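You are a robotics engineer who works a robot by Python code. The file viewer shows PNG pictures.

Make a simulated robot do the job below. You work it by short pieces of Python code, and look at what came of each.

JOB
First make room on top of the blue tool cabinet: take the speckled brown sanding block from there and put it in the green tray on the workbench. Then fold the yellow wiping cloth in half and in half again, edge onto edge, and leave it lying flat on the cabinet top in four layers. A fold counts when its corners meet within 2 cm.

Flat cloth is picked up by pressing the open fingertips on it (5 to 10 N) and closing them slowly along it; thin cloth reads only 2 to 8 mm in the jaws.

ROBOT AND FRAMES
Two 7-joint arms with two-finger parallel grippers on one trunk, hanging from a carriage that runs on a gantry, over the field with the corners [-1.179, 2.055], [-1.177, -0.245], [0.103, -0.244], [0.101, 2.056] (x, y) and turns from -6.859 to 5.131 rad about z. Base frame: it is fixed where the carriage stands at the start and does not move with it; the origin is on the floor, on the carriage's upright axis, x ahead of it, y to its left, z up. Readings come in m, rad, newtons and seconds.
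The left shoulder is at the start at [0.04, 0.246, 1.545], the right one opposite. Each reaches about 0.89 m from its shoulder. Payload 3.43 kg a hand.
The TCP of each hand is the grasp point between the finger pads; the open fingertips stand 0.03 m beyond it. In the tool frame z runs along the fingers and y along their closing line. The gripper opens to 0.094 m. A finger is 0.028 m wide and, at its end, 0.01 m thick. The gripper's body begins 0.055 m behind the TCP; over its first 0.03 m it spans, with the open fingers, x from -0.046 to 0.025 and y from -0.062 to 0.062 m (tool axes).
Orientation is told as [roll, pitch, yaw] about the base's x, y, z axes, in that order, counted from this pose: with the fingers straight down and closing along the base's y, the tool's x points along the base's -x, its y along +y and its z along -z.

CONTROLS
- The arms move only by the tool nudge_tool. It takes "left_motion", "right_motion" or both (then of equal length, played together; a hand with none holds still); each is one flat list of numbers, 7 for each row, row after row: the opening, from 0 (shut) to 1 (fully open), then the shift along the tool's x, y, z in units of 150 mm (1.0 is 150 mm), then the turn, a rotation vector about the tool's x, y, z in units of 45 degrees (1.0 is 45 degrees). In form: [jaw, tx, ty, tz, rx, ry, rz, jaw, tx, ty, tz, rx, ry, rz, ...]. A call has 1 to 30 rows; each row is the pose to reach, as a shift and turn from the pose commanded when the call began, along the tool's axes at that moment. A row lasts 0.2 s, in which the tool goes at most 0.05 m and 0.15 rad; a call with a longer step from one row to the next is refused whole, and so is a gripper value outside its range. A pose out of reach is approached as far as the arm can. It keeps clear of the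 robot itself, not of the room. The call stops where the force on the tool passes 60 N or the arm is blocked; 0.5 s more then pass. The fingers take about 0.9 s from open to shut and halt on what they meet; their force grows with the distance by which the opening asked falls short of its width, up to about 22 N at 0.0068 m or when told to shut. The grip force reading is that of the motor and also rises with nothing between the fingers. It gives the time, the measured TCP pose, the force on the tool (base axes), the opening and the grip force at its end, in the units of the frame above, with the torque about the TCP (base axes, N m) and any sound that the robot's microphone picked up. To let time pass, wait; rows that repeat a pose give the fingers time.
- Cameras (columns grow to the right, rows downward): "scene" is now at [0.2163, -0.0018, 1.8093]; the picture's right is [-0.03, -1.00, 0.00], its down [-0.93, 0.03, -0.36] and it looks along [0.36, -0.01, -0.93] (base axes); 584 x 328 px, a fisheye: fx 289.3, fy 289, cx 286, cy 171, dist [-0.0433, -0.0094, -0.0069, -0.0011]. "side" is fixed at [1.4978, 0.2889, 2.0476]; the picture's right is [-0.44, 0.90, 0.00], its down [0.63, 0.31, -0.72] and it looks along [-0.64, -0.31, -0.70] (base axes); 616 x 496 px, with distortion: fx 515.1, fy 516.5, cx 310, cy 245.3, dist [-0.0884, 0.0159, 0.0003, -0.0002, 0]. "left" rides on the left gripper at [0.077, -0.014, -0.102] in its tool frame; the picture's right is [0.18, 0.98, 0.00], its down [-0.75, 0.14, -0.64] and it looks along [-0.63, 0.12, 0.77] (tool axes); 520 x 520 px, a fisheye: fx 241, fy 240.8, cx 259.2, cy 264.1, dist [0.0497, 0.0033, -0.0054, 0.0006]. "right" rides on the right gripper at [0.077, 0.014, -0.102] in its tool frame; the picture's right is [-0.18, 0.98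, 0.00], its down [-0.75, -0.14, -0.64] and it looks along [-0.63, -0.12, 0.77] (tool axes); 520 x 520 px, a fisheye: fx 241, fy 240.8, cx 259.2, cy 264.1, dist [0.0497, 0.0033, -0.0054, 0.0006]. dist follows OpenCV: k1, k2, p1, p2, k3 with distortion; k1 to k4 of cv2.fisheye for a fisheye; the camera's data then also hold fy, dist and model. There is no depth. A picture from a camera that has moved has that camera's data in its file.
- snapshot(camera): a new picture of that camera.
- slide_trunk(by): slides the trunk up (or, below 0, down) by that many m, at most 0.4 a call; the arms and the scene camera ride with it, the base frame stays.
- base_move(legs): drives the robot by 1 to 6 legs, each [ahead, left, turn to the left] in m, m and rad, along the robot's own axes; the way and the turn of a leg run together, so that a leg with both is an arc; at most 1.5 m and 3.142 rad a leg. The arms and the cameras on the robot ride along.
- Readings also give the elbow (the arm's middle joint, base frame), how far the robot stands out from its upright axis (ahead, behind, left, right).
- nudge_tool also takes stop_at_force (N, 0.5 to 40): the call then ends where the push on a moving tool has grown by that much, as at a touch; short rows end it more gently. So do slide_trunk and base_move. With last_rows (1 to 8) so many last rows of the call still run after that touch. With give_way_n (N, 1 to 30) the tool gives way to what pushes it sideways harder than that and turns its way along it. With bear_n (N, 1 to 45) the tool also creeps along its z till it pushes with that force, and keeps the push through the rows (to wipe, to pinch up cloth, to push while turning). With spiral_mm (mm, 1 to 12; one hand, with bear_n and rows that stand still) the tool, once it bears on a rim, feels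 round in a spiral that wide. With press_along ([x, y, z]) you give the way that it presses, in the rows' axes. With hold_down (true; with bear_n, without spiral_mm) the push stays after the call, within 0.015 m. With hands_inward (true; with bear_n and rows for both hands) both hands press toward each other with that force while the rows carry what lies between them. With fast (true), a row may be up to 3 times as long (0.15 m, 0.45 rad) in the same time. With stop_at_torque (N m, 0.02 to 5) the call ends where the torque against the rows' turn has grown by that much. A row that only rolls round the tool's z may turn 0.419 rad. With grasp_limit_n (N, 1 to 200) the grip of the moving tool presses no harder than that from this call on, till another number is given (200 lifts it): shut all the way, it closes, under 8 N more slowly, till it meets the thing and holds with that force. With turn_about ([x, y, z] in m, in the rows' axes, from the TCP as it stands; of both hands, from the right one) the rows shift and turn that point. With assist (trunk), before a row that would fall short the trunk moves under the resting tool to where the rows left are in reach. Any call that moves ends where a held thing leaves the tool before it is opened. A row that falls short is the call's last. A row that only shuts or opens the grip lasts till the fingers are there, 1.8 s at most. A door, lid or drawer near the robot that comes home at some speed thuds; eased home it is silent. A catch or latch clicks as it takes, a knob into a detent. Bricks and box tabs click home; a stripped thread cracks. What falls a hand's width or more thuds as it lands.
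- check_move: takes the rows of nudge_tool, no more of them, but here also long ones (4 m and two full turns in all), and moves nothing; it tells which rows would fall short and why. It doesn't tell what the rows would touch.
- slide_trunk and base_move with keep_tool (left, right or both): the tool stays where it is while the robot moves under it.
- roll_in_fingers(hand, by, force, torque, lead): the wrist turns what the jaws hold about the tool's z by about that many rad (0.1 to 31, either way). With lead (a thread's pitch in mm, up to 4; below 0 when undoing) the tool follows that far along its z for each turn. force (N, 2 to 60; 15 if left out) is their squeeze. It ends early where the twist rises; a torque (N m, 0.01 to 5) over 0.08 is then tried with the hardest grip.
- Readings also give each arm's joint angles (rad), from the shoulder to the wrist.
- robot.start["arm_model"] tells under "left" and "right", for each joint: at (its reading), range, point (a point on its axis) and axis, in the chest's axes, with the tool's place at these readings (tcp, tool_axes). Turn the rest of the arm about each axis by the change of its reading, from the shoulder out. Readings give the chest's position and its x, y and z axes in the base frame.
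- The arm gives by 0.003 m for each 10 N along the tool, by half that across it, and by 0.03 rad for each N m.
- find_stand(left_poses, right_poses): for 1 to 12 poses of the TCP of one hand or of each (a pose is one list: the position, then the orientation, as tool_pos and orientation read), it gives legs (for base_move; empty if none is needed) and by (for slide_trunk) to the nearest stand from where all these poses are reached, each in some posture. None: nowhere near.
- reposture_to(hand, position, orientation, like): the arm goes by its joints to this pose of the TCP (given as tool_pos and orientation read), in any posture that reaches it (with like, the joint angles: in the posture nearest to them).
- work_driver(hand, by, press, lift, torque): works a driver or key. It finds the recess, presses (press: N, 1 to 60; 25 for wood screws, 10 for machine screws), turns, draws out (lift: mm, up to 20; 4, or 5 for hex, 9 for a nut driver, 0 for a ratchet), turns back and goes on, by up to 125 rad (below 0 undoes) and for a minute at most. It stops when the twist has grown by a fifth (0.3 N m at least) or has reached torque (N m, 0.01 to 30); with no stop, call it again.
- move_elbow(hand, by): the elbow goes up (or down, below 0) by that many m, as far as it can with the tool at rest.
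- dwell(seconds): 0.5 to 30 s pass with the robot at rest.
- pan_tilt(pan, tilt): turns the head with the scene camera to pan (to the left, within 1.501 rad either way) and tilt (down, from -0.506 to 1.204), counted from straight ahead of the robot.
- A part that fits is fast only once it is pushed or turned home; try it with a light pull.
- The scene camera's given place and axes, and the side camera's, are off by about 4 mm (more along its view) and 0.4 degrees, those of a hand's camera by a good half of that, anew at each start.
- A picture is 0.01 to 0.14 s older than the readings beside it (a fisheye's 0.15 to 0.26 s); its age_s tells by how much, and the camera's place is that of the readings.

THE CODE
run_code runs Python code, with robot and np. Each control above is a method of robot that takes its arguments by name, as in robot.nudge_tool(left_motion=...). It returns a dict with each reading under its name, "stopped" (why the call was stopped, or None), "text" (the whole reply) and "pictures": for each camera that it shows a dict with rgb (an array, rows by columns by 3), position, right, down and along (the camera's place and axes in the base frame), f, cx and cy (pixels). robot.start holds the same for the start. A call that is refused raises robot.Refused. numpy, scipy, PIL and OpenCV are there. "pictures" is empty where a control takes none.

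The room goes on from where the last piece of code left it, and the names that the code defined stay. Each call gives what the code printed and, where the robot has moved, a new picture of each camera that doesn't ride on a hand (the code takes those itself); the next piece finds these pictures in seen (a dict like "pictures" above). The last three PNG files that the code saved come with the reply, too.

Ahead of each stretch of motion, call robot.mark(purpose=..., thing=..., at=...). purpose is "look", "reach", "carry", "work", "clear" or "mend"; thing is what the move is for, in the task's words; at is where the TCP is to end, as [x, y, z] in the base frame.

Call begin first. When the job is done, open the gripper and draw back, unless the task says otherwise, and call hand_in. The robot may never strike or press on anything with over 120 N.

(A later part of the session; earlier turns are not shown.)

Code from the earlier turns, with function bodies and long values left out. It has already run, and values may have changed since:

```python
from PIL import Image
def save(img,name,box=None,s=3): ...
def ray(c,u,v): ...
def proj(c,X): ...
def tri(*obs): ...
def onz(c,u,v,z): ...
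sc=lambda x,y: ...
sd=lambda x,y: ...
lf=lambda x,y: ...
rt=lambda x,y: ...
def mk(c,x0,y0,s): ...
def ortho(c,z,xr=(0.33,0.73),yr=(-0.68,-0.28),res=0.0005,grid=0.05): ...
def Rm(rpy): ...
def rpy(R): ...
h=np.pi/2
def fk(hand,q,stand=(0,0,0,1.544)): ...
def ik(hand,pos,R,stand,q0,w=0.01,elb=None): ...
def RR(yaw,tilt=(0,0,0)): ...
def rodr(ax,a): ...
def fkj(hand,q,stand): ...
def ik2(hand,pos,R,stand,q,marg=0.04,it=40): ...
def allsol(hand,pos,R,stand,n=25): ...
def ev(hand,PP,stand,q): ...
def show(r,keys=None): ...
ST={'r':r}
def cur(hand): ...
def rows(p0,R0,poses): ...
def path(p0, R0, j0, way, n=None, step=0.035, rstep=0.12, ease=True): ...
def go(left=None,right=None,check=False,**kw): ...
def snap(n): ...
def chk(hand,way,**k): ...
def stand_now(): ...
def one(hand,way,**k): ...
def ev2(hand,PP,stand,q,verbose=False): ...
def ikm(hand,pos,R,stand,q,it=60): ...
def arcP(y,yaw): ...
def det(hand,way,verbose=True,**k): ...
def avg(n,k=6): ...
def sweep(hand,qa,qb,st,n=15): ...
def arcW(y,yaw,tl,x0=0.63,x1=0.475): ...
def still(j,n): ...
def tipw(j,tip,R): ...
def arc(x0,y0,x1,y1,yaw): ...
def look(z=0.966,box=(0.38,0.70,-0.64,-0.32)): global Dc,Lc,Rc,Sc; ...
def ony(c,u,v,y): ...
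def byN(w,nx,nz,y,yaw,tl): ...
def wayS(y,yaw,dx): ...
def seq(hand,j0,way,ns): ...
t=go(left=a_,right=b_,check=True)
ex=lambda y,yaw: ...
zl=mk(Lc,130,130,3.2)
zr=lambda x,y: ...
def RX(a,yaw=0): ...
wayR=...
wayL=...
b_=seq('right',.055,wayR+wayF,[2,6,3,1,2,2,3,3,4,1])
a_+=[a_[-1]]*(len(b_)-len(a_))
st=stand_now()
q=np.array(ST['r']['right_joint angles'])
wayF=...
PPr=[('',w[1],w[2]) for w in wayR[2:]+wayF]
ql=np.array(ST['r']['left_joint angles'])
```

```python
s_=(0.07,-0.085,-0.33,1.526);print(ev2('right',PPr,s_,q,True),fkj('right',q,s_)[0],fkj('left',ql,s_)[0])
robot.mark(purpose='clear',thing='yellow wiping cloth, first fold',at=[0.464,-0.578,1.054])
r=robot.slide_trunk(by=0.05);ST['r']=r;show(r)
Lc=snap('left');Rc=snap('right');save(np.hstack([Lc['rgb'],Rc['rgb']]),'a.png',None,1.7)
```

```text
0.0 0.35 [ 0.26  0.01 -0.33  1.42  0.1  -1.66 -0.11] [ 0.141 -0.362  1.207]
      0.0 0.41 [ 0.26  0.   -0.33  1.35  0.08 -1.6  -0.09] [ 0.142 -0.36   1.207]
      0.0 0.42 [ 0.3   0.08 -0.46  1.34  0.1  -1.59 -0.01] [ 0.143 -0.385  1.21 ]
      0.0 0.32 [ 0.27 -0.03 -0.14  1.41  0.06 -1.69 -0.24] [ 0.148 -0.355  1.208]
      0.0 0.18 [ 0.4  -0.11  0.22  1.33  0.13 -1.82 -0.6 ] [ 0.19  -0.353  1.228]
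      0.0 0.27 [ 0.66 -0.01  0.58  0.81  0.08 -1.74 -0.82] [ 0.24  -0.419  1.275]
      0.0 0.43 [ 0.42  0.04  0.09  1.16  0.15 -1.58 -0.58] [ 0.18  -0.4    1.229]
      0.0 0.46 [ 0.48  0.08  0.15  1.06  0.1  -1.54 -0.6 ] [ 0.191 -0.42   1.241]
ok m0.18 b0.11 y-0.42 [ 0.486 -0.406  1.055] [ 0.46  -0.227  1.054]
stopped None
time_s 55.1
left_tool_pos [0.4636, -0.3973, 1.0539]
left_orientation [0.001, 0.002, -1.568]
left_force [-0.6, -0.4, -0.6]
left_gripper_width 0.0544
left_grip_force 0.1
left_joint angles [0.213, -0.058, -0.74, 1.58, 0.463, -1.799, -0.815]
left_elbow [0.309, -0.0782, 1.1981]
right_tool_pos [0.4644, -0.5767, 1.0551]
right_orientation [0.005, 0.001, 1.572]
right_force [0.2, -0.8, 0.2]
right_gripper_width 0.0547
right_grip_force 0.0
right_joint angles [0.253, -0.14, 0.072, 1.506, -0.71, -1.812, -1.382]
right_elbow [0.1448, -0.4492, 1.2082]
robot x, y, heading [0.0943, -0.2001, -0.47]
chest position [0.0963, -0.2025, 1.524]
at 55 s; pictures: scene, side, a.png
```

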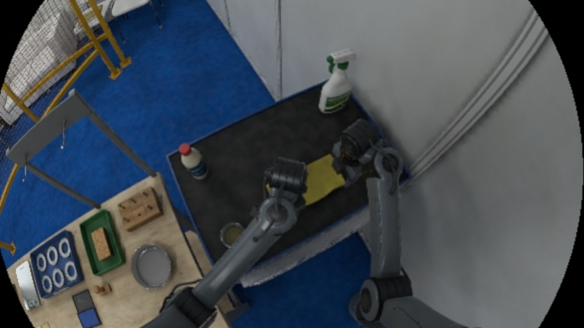

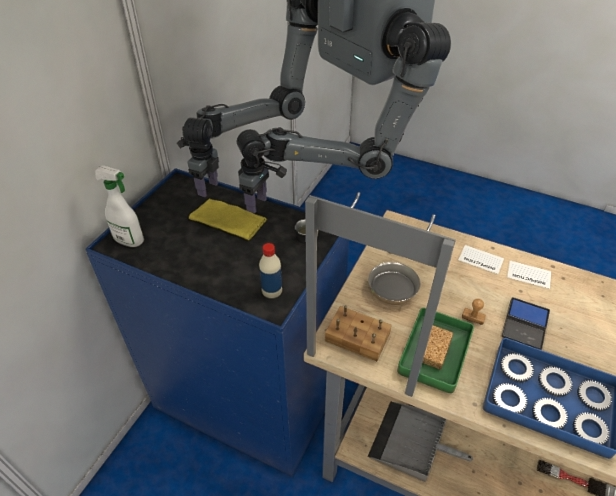

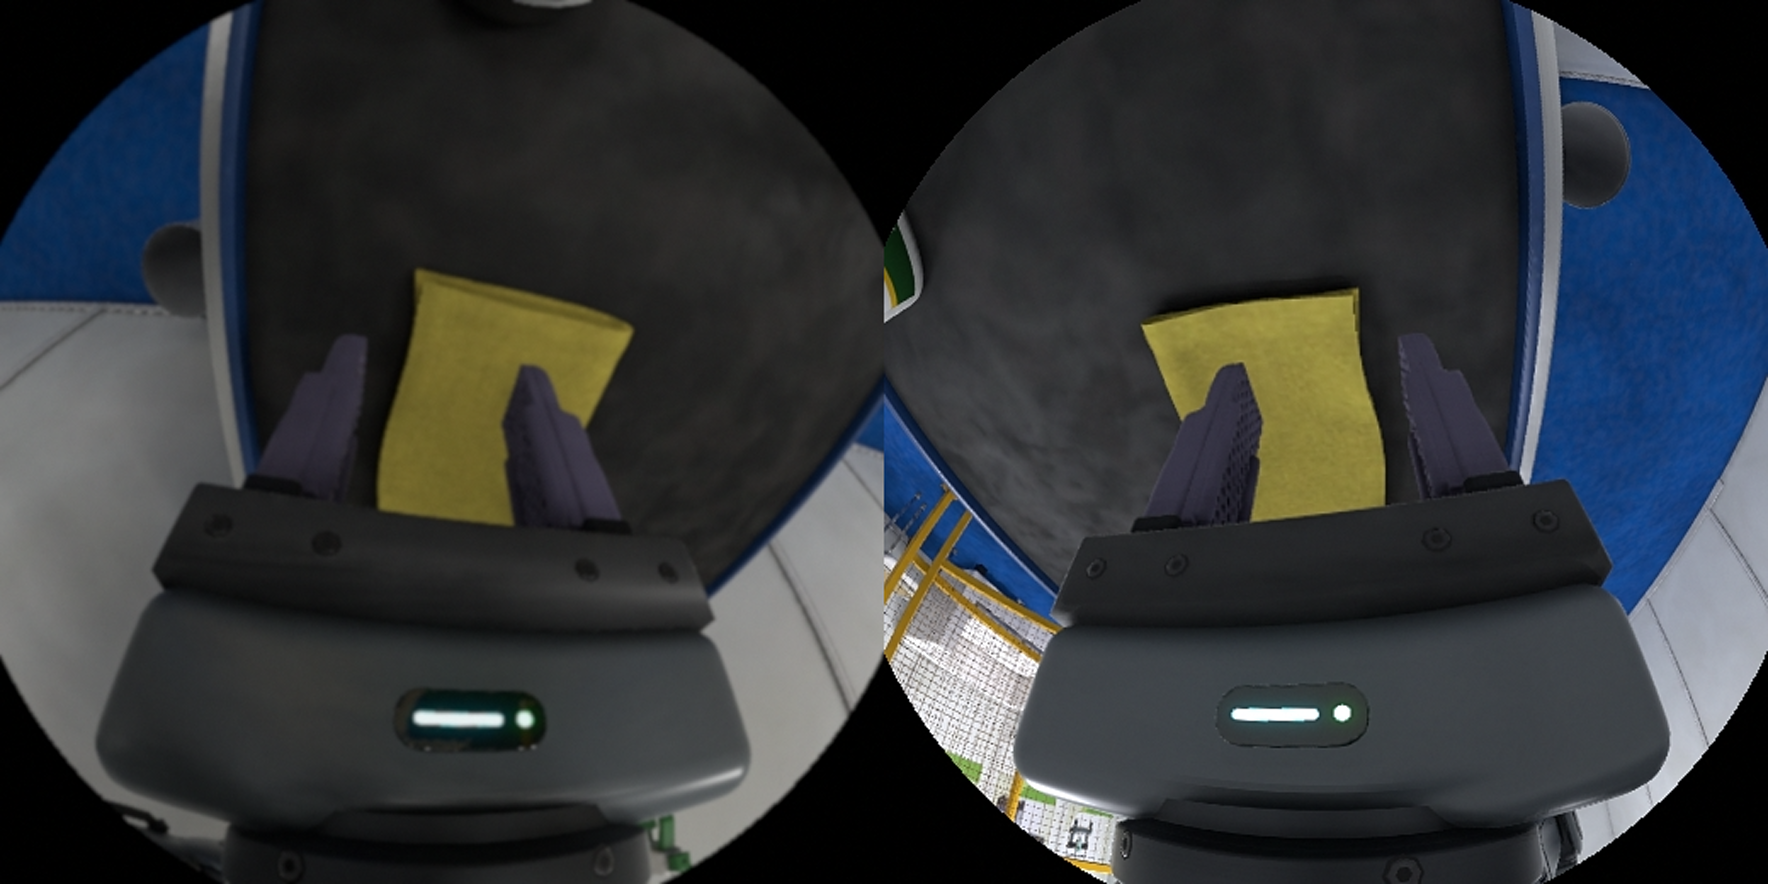

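```python
robot.mark(purpose='reach',thing='yellow wiping cloth, left end',at=[0.503,-0.393,0.996])
b=ST['r']['robot x, y, heading'];th=-0.33-b[2];d=np.array([0.07-b[0],-0.085-b[1]])
v=rodr((0,0,1),-(b[2]+th/2))[:2,:2]@d/np.sinc(th/2/np.pi)
r=robot.base_move(legs=[[float(v[0]),float(v[1]),float(th)]]);ST['r']=r;show(r)
pl,Rl=cur('left');pr,Rr=cur('right')
wayL=[(0.055,[0.5,-0.16,1.085],RR(-1.45,(-.1,-.15,0))),(0.055,[0.53,-0.11,1.09],RR(-1.45,(-.15,-.25,0)))]
wayR=[(0.046,[0.503,-0.395,1.03],RX(-.085))]
a_=path(pl,Rl,.055,wayL,n=14);b_=path(pr,Rr,.055,wayR,n=14)
print(go(left=a_,right=b_,check=True))
rest=[(0.046,[0.503,-0.39,0.996],RX(-.085)),(0,[0.503,-0.403,0.995],RX(-.2))]+wayF
print(go(left=a_+[a_[-1]]*len(rest),right=b_+rest,check=True))
```

```text
stopped None
time_s 56.6
left_tool_pos [0.4624, -0.2277, 1.0541]
left_orientation [0.0, 0.003, -1.426]
left_force [0.4, 0.4, 0.6]
left_gripper_width 0.0544
left_grip_force 0.0
left_joint angles [0.213, -0.058, -0.742, 1.58, 0.463, -1.799, -0.813]
left_elbow [0.2643, 0.064, 1.1999]
right_tool_pos [0.4886, -0.4058, 1.054]
right_orientation [0.001, -0.005, 1.715]
right_force [-0.1, 0.7, 0.5]
right_gripper_width 0.0547
right_grip_force 0.0
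right_joint angles [0.253, -0.141, 0.079, 1.506, -0.71, -1.81, -1.386]
right_elbow [0.154, -0.3257, 1.2074]
robot x, y, heading [0.0712, -0.0882, -0.329]
chest position [0.0724, -0.0869, 1.5238]
every row is in reach
every row is in reach
at 57 s; pictures: scene, side
```

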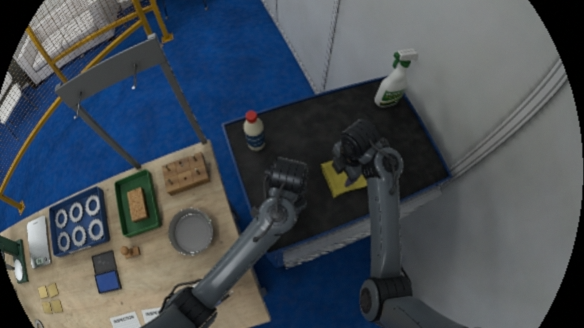

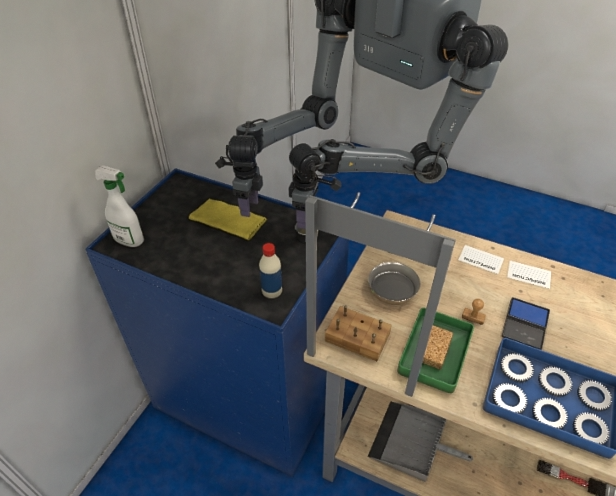

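```python
wayL=[(0.055,[0.5,-0.17,1.085],RR(-1.45,(-.2,-.1,0))),(0.055,[0.52,-0.15,1.09],RR(-1.45,(-.4,-.15,0)))]
wayR=[(0.046,[0.498,-0.393,1.018],RX(-.085))]
a_=path(pl,Rl,.055,wayL,n=15);b_=path(pr,Rr,.055,wayR,n=15)
# one opening step, no tiny changes
b_=[(0.055 if i<3 else 0.046,p,R) for i,(j,p,R) in enumerate(b_)]
t=go(left=a_,right=b_,check=True);print(t)
if 'every' in t:
    r=go(left=a_,right=b_);show(r);look()
    Image.fromarray(np.hstack([ortho(Rc,z,(0.42,0.58),(-0.47,-0.33),0.0002,0.01) for z in (0.964,0.969)])).save('b.png')
```

```text
left hand would fall short: row 13, 14, 15 (row 13: the arm would meet the robot's body; short by 0.003 m and 0.035 rad; another posture of the arm reaches the last pose; with assist the robot looks for a place from which the rows are in reach)
at 57 s; pictures: scene, side
```

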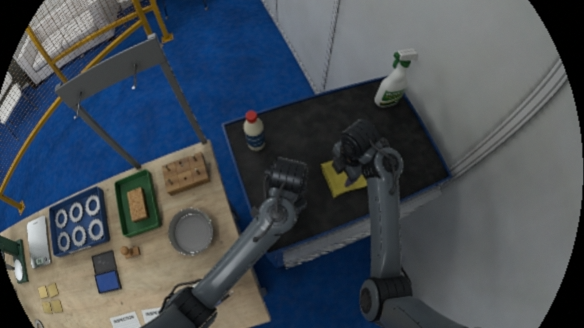

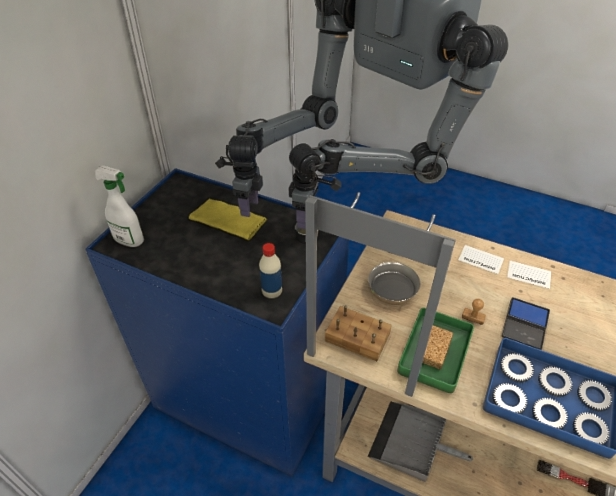

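```python
wayL=[(0.055,[0.5,-0.18,1.085],RR(-1.45,(-.15,-.1,0))),(0.055,[0.53,-0.16,1.10],RR(-1.45,(-.3,-.15,0)))]
a_=path(pl,Rl,.055,wayL,n=15)
t=go(left=a_,right=b_,check=True);print(t)
if 'every' in t:
    r=go(left=a_,right=b_);show(r);look()
    Image.fromarray(np.hstack([ortho(Rc,z,(0.42,0.58),(-0.47,-0.33),0.0002,0.01) for z in (0.964,0.969)])).save('b.png')
```

```text
every row is in reach
stopped None
time_s 60.6
left_tool_pos [0.5303, -0.1597, 1.0984]
left_orientation [0.116, -0.317, -1.471]
left_force [-0.1, 0.5, 0.1]
left_gripper_width 0.0544
left_grip_force 0.0
left_joint angles [0.007, -0.148, -0.3, 1.871, 0.377, -1.628, -1.215]
left_elbow [0.198, 0.0682, 1.1923]
right_tool_pos [0.4986, -0.3941, 1.0191]
right_orientation [-0.088, 0.0, 0.002]
right_force [0.2, 0.6, 0.1]
right_gripper_width 0.0462
right_grip_force 0.0
right_joint angles [0.244, 0.021, -0.323, 1.447, 0.077, -1.674, -0.098]
right_elbow [0.137, -0.3646, 1.2023]
robot x, y, heading [0.073, -0.086, -0.324]
chest position [0.0724, -0.0867, 1.5238]
at 61 s; pictures: scene, side, a.png, c.png, b.png
```

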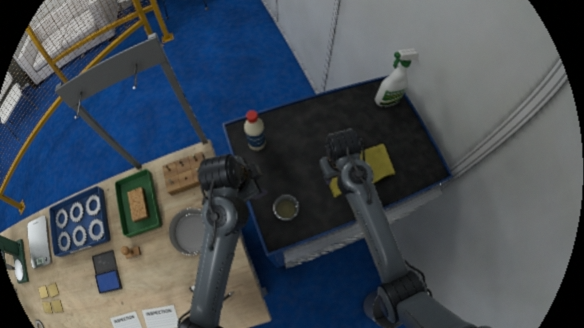

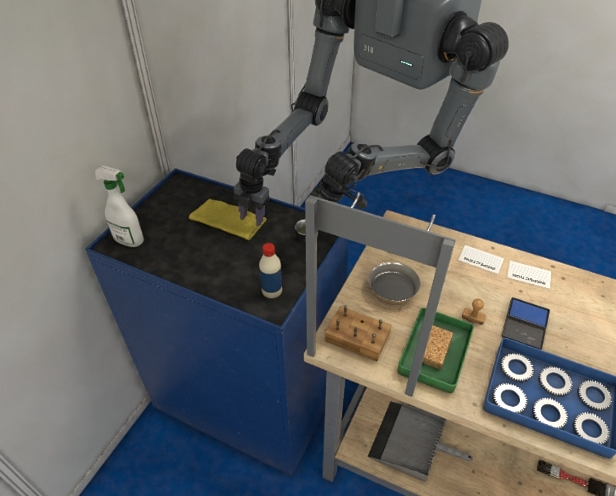

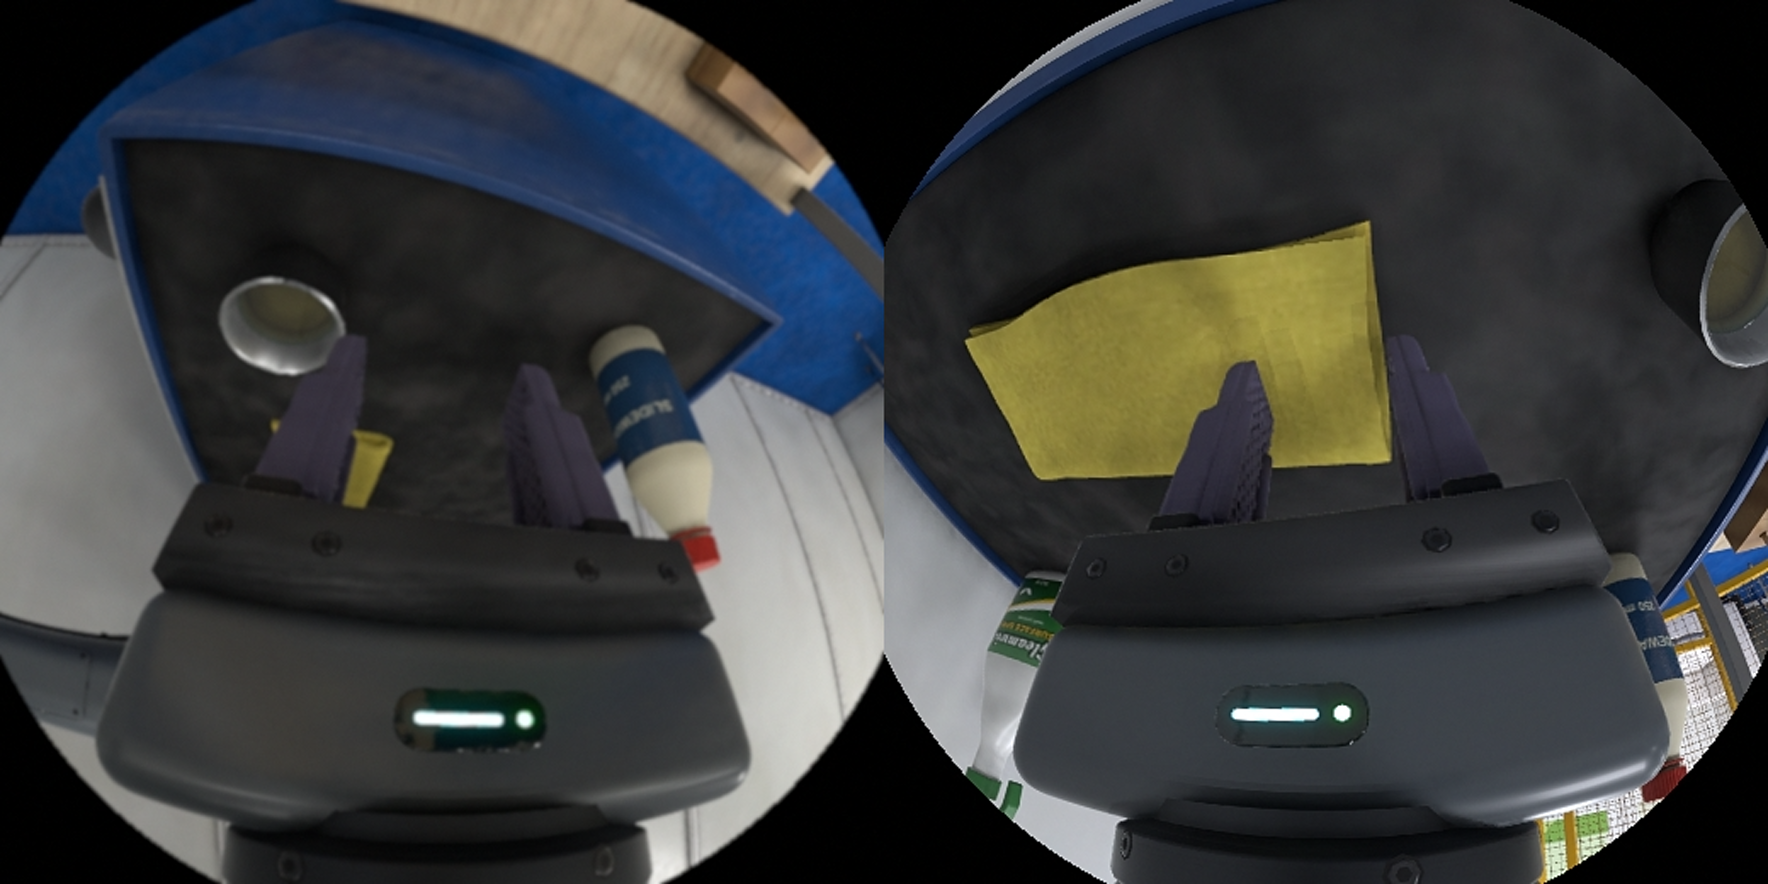

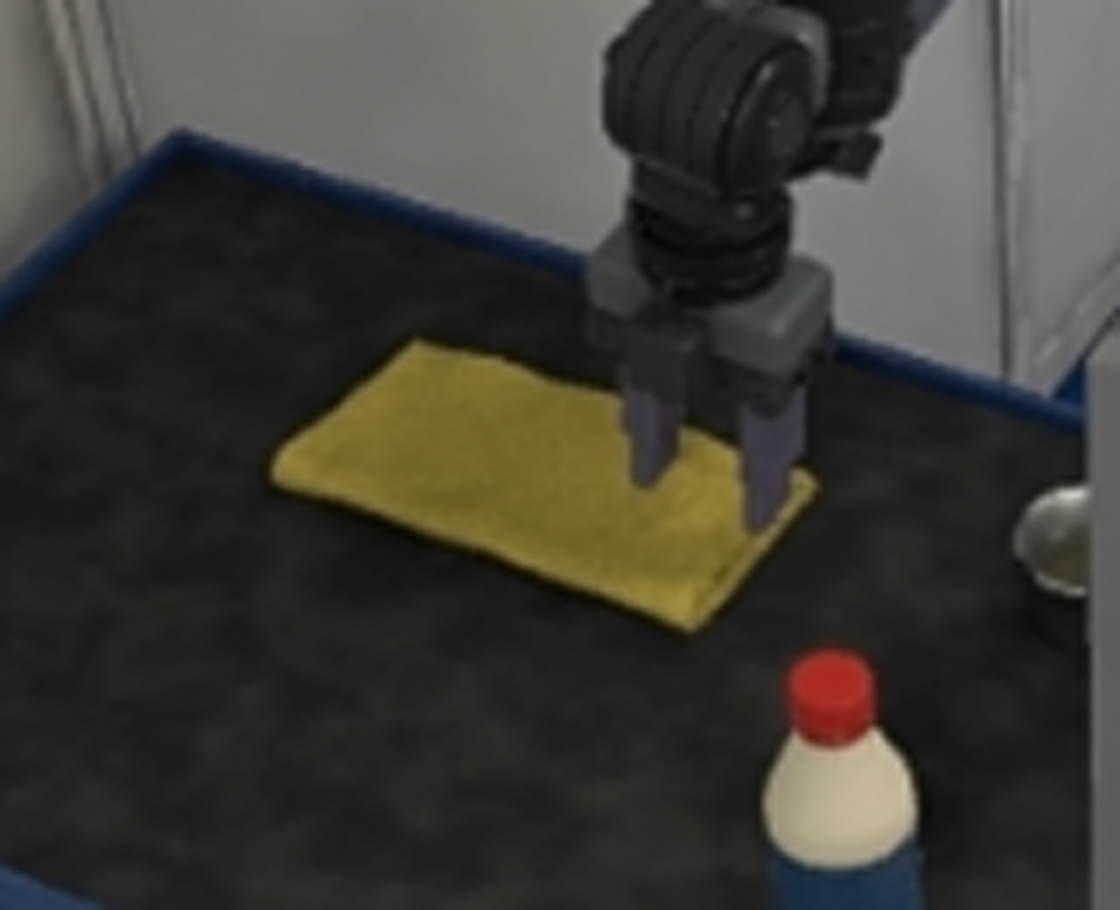

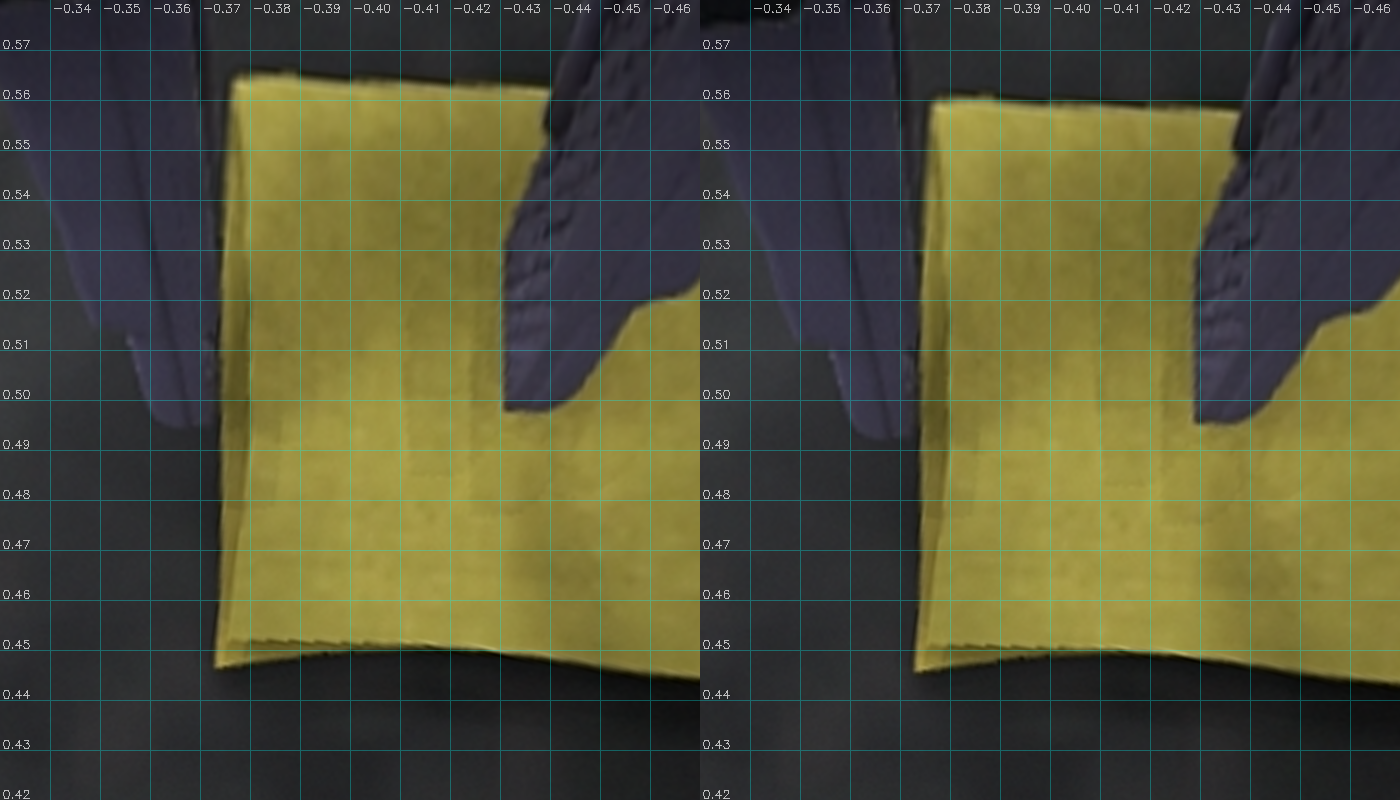

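```python
Rp_=RX(-.07);w=tipw(0.046,[0.499,-0.401,0.971],Rp_)
b_=path(*cur('right'),.046,[w],n=3)
r=go(right=b_);show(r,'left')
r=robot.nudge_tool(right_motion=still(.046,3),bear_n=7);ST['r']=r;show(r,'left');print(r['right_torque'])
Rc=snap('right');save(Rc['rgb'],'a.png',(130,90,400,310),5)
```

```text
stopped None
time_s 61.6
right_tool_pos [0.4992, -0.3987, 0.9998]
right_orientation [-0.071, -0.004, -0.004]
right_force [0.1, -0.2, -0.2]
right_gripper_width 0.0462
right_grip_force 0.0
right_joint angles [0.239, 0.007, -0.288, 1.395, 0.07, -1.614, -0.113]
right_elbow [0.1358, -0.3625, 1.2033]
robot x, y, heading [0.073, -0.086, -0.324]
chest position [0.0724, -0.0866, 1.5239]
stopped None
time_s 62.4
right_tool_pos [0.4992, -0.3995, 0.9943]
right_orientation [-0.071, -0.004, -0.005]
right_force [-0.9, 0.5, 3.1]
right_gripper_width 0.0457
right_grip_force 0.6
right_joint angles [0.239, 0.005, -0.288, 1.381, 0.07, -1.6, -0.113]
right_elbow [0.1358, -0.3625, 1.2033]
robot x, y, heading [0.073, -0.086, -0.324]
chest position [0.0724, -0.0867, 1.5239]
[-0.01, -0.02, 0.0]
at 62 s; pictures: scene, side, a.png
```

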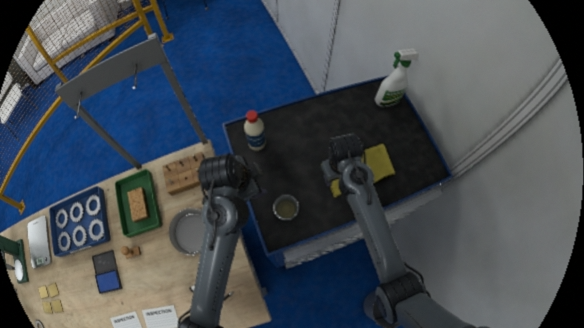

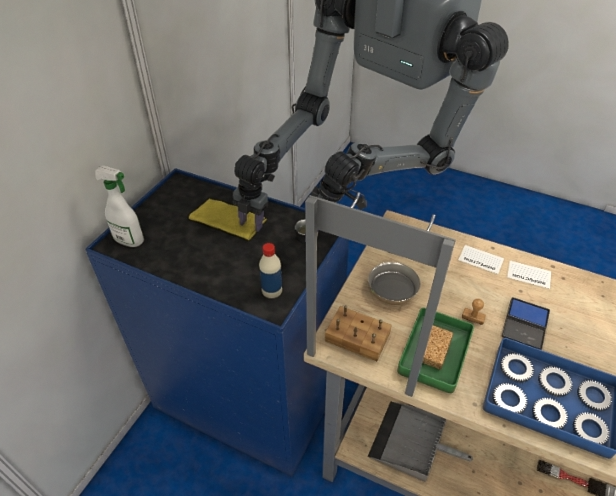

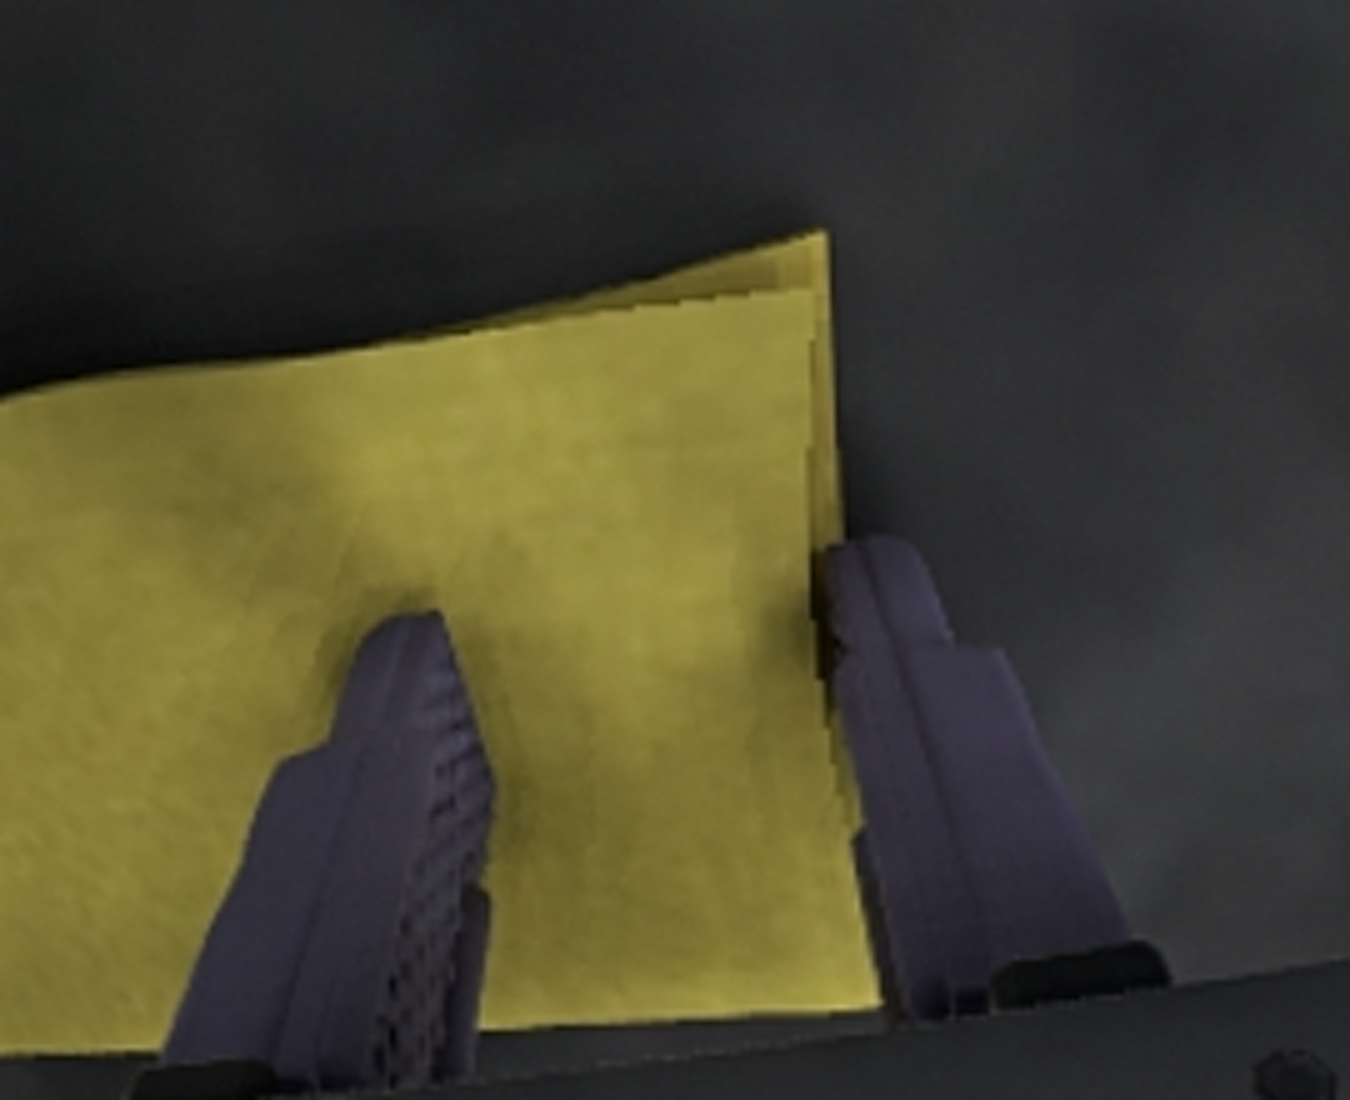

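```python
p,R=cur('right');w0=0.046;I=p+0.03*R[:,2]-w0/2*R[:,1]
def pin(w):
    phi=min(0.16,np.arcsin(0.07*w0/w));Rn=rodr((1,0,0),-(phi-0.07))@R
    return I+w/2*Rn[:,1]-0.03*Rn[:,2],Rn
ps=[(w0,p,R),(w0,p,R)]
ws=np.arange(0.042,0.0139,-0.004)
for w in ws:
    ps+=[(w,*pin(w+0.003)),(w,*pin(w+0.001))]
ps+=[(0.008,*pin(0.014)),(0,*pin(0.014)),(0,*pin(0.014))]
print(len(ps),go(right=ps,check=True))
r=go(right=ps,bear_n=7);show(r,'left');print(r['right_torque'])
look();save(Rc['rgb'],'a.png',(100,90,400,310),5)
```

```text
21 every row is in reach
stopped None
time_s 66.8
right_tool_pos [0.5, -0.4129, 0.996]
right_orientation [-0.16, -0.007, -0.001]
right_force [0.0, 0.5, 7.7]
right_gripper_width 0.0091
right_grip_force 19.4
right_joint angles [0.264, 0.07, -0.38, 1.372, 0.093, -1.59, -0.065]
right_elbow [0.1371, -0.3839, 1.206]
robot x, y, heading [0.0731, -0.086, -0.324]
chest position [0.0726, -0.0867, 1.5239]
[-0.07, -0.01, 0.03]
at 67 s; pictures: scene, side, b.png, c.png, a.png
```

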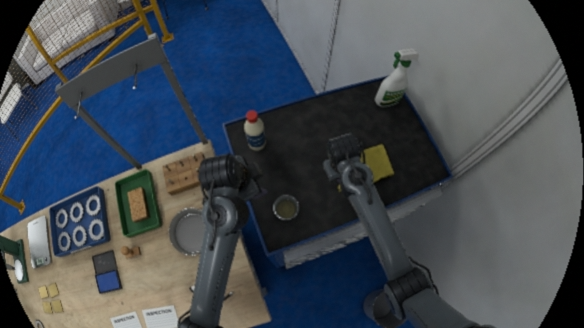

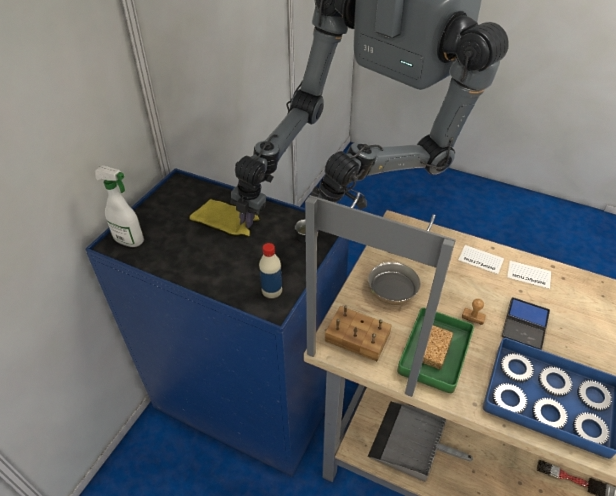

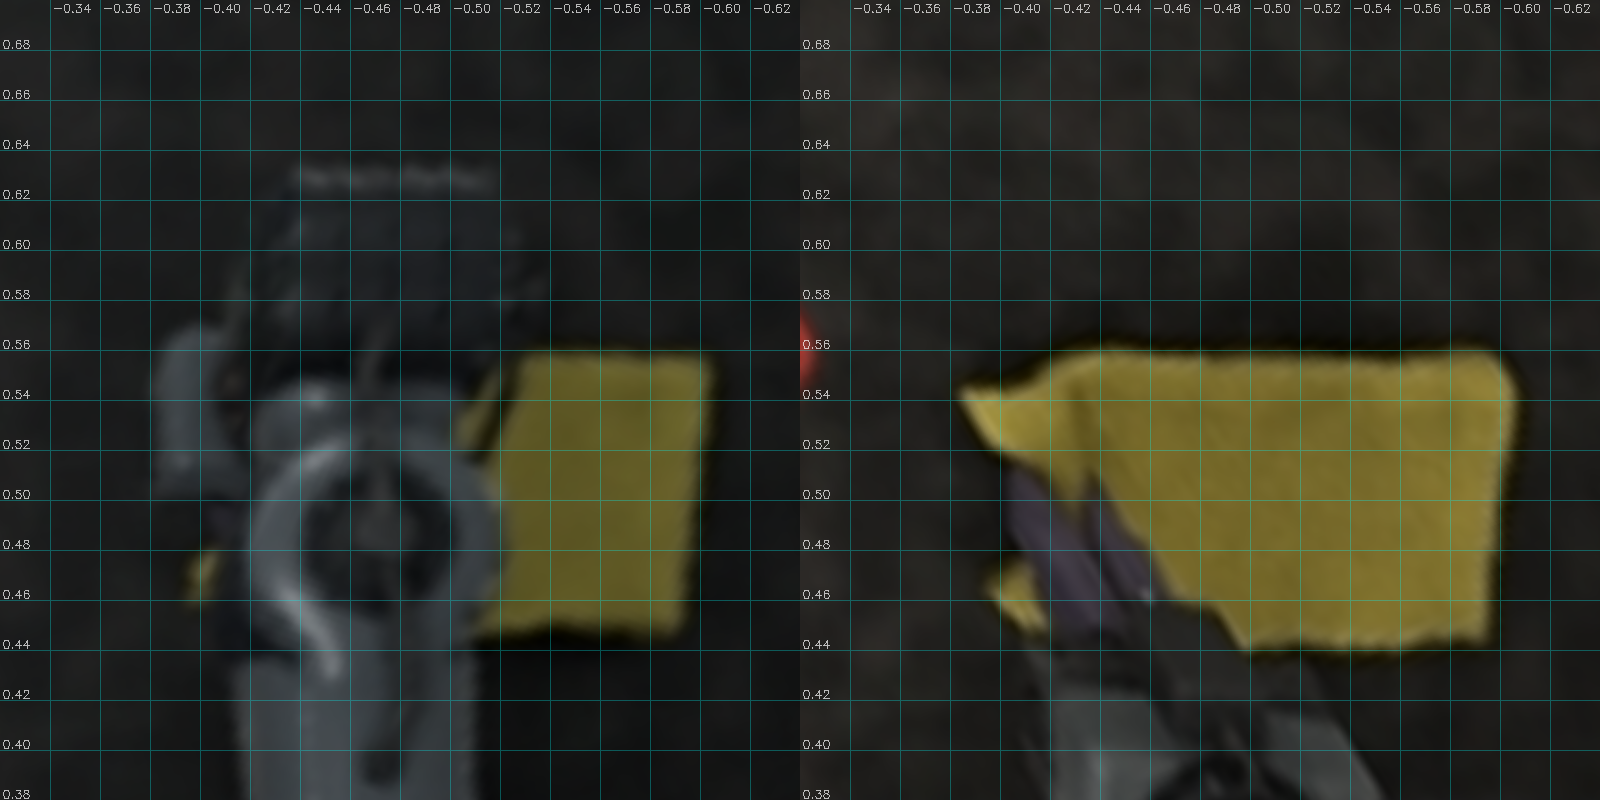

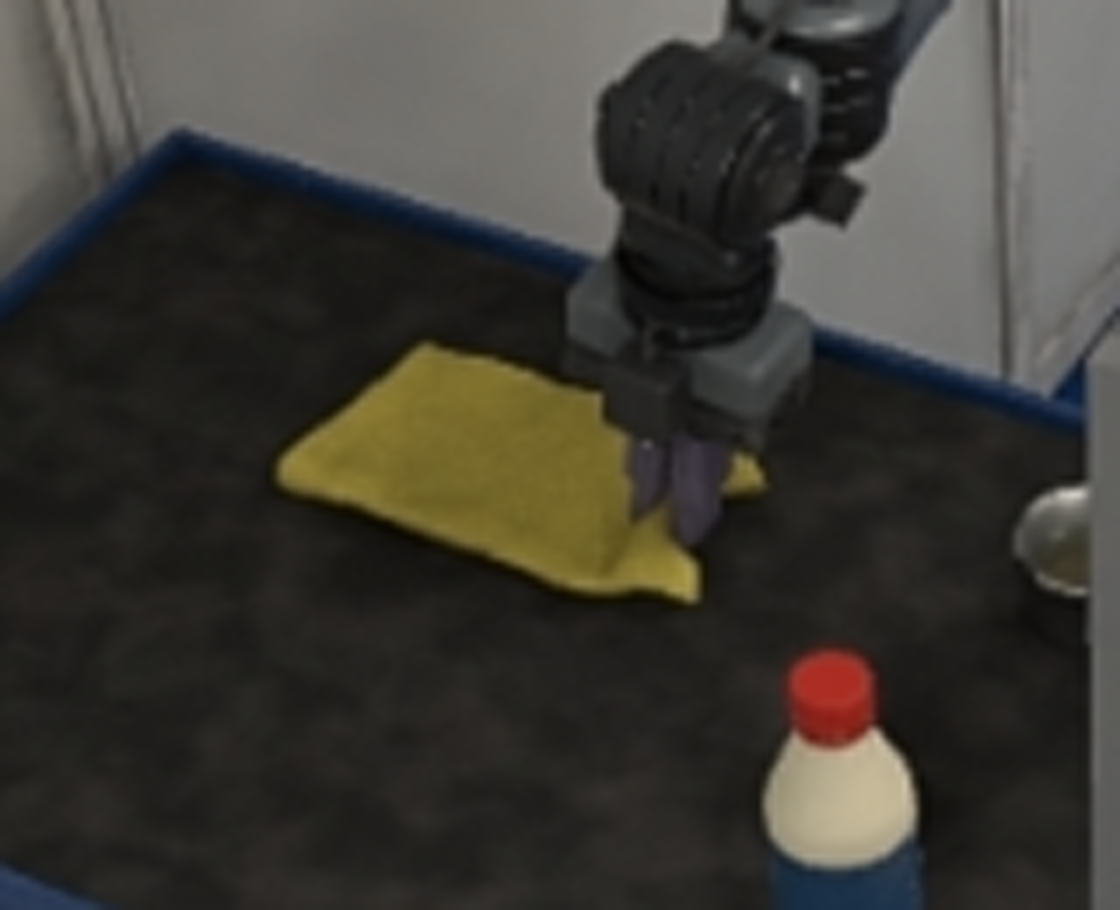

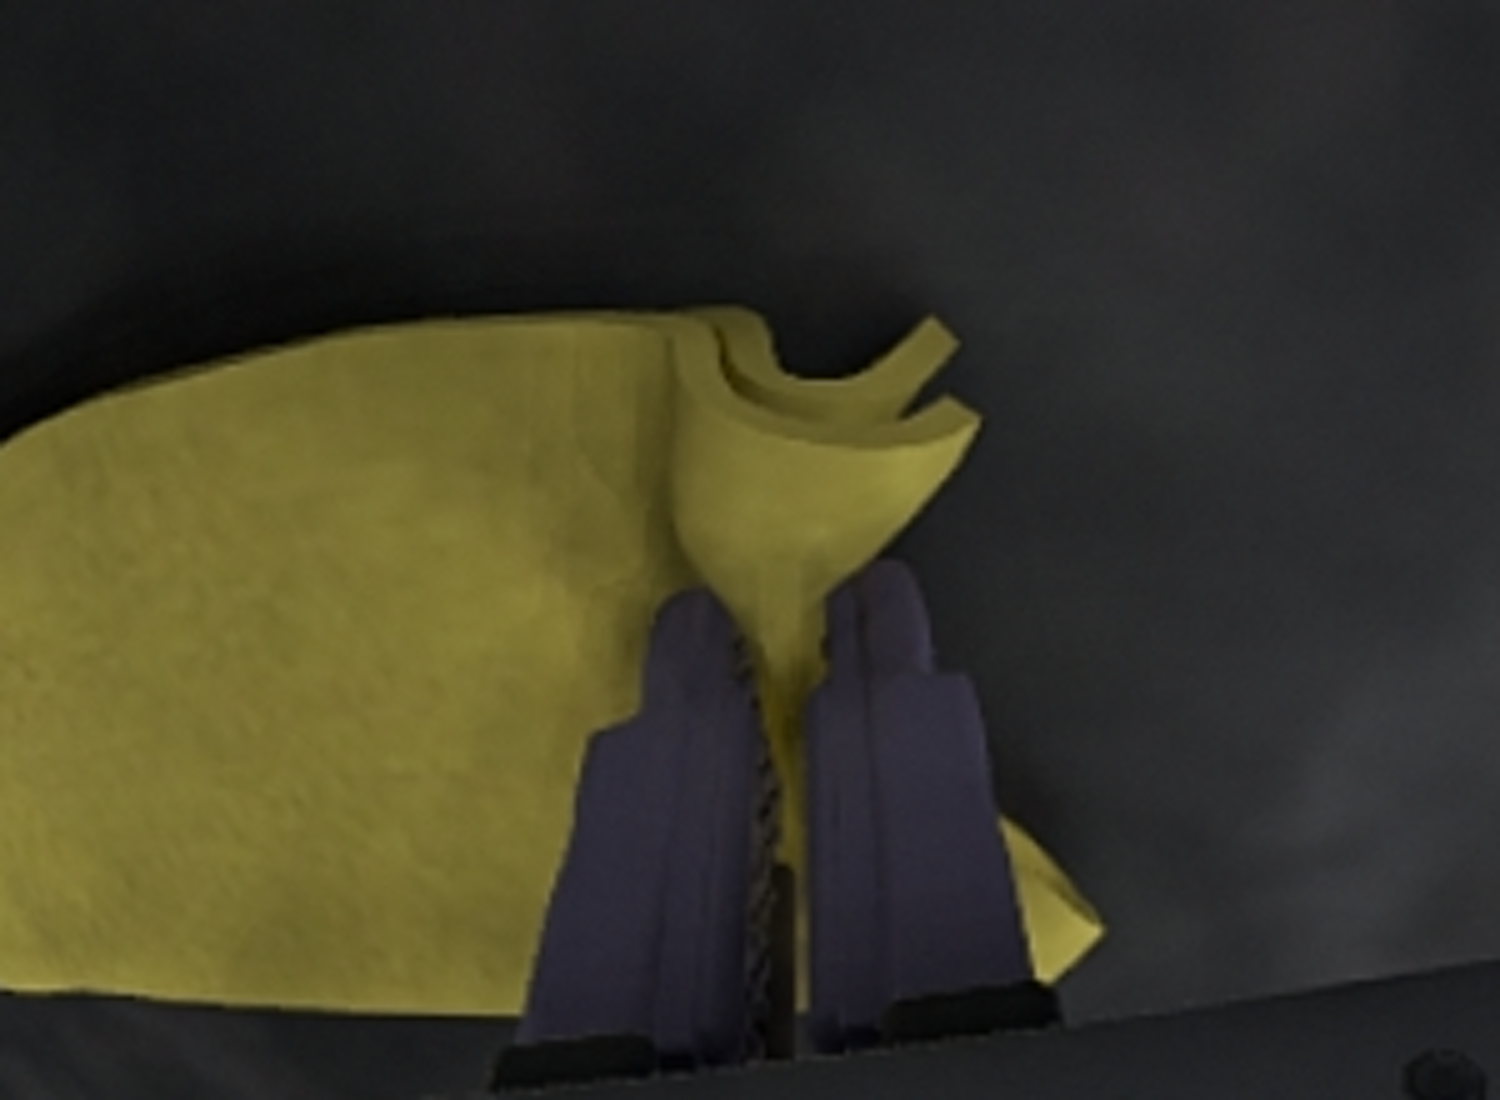

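```python
robot.mark(purpose='work',thing='yellow wiping cloth, second fold',at=[0.498,-0.564,1.017])
prof=[(0.05,0.993,-.05),(0.25,1.02,.1),(0.54,1.031,.27),(0.84,1.016,.43),(1.0,0.992,.52)]
way=[tipw(0,[0.5-0.002*u,-0.418+(-0.549+0.418)*u,z],RX(a,-0.03*u)) for u,z,a in prof]
b_=path(*cur('right'),0,way,n=18)
t=go(right=b_,check=True);print(t)
if 'every' in t:
    r=go(right=b_);show(r,'left');look(0.968,(0.36,0.68,-0.68,-0.36));save(Rc['rgb'],'a.png',(120,90,420,310),5)
```

```text
every row is in reach
stopped None
time_s 71.6
right_tool_pos [0.4977, -0.566, 1.0144]
right_orientation [0.523, 0.023, -0.026]
right_force [-0.3, 0.0, -0.4]
right_gripper_width 0.0089
right_grip_force 17.9
right_joint angles [0.66, 0.002, 0.593, 0.813, 0.108, -1.763, -0.829]
right_elbow [0.2401, -0.4237, 1.2733]
robot x, y, heading [0.073, -0.086, -0.324]
chest position [0.0704, -0.0858, 1.525]
at 72 s; pictures: scene, side, b.png, c.png, a.png
```

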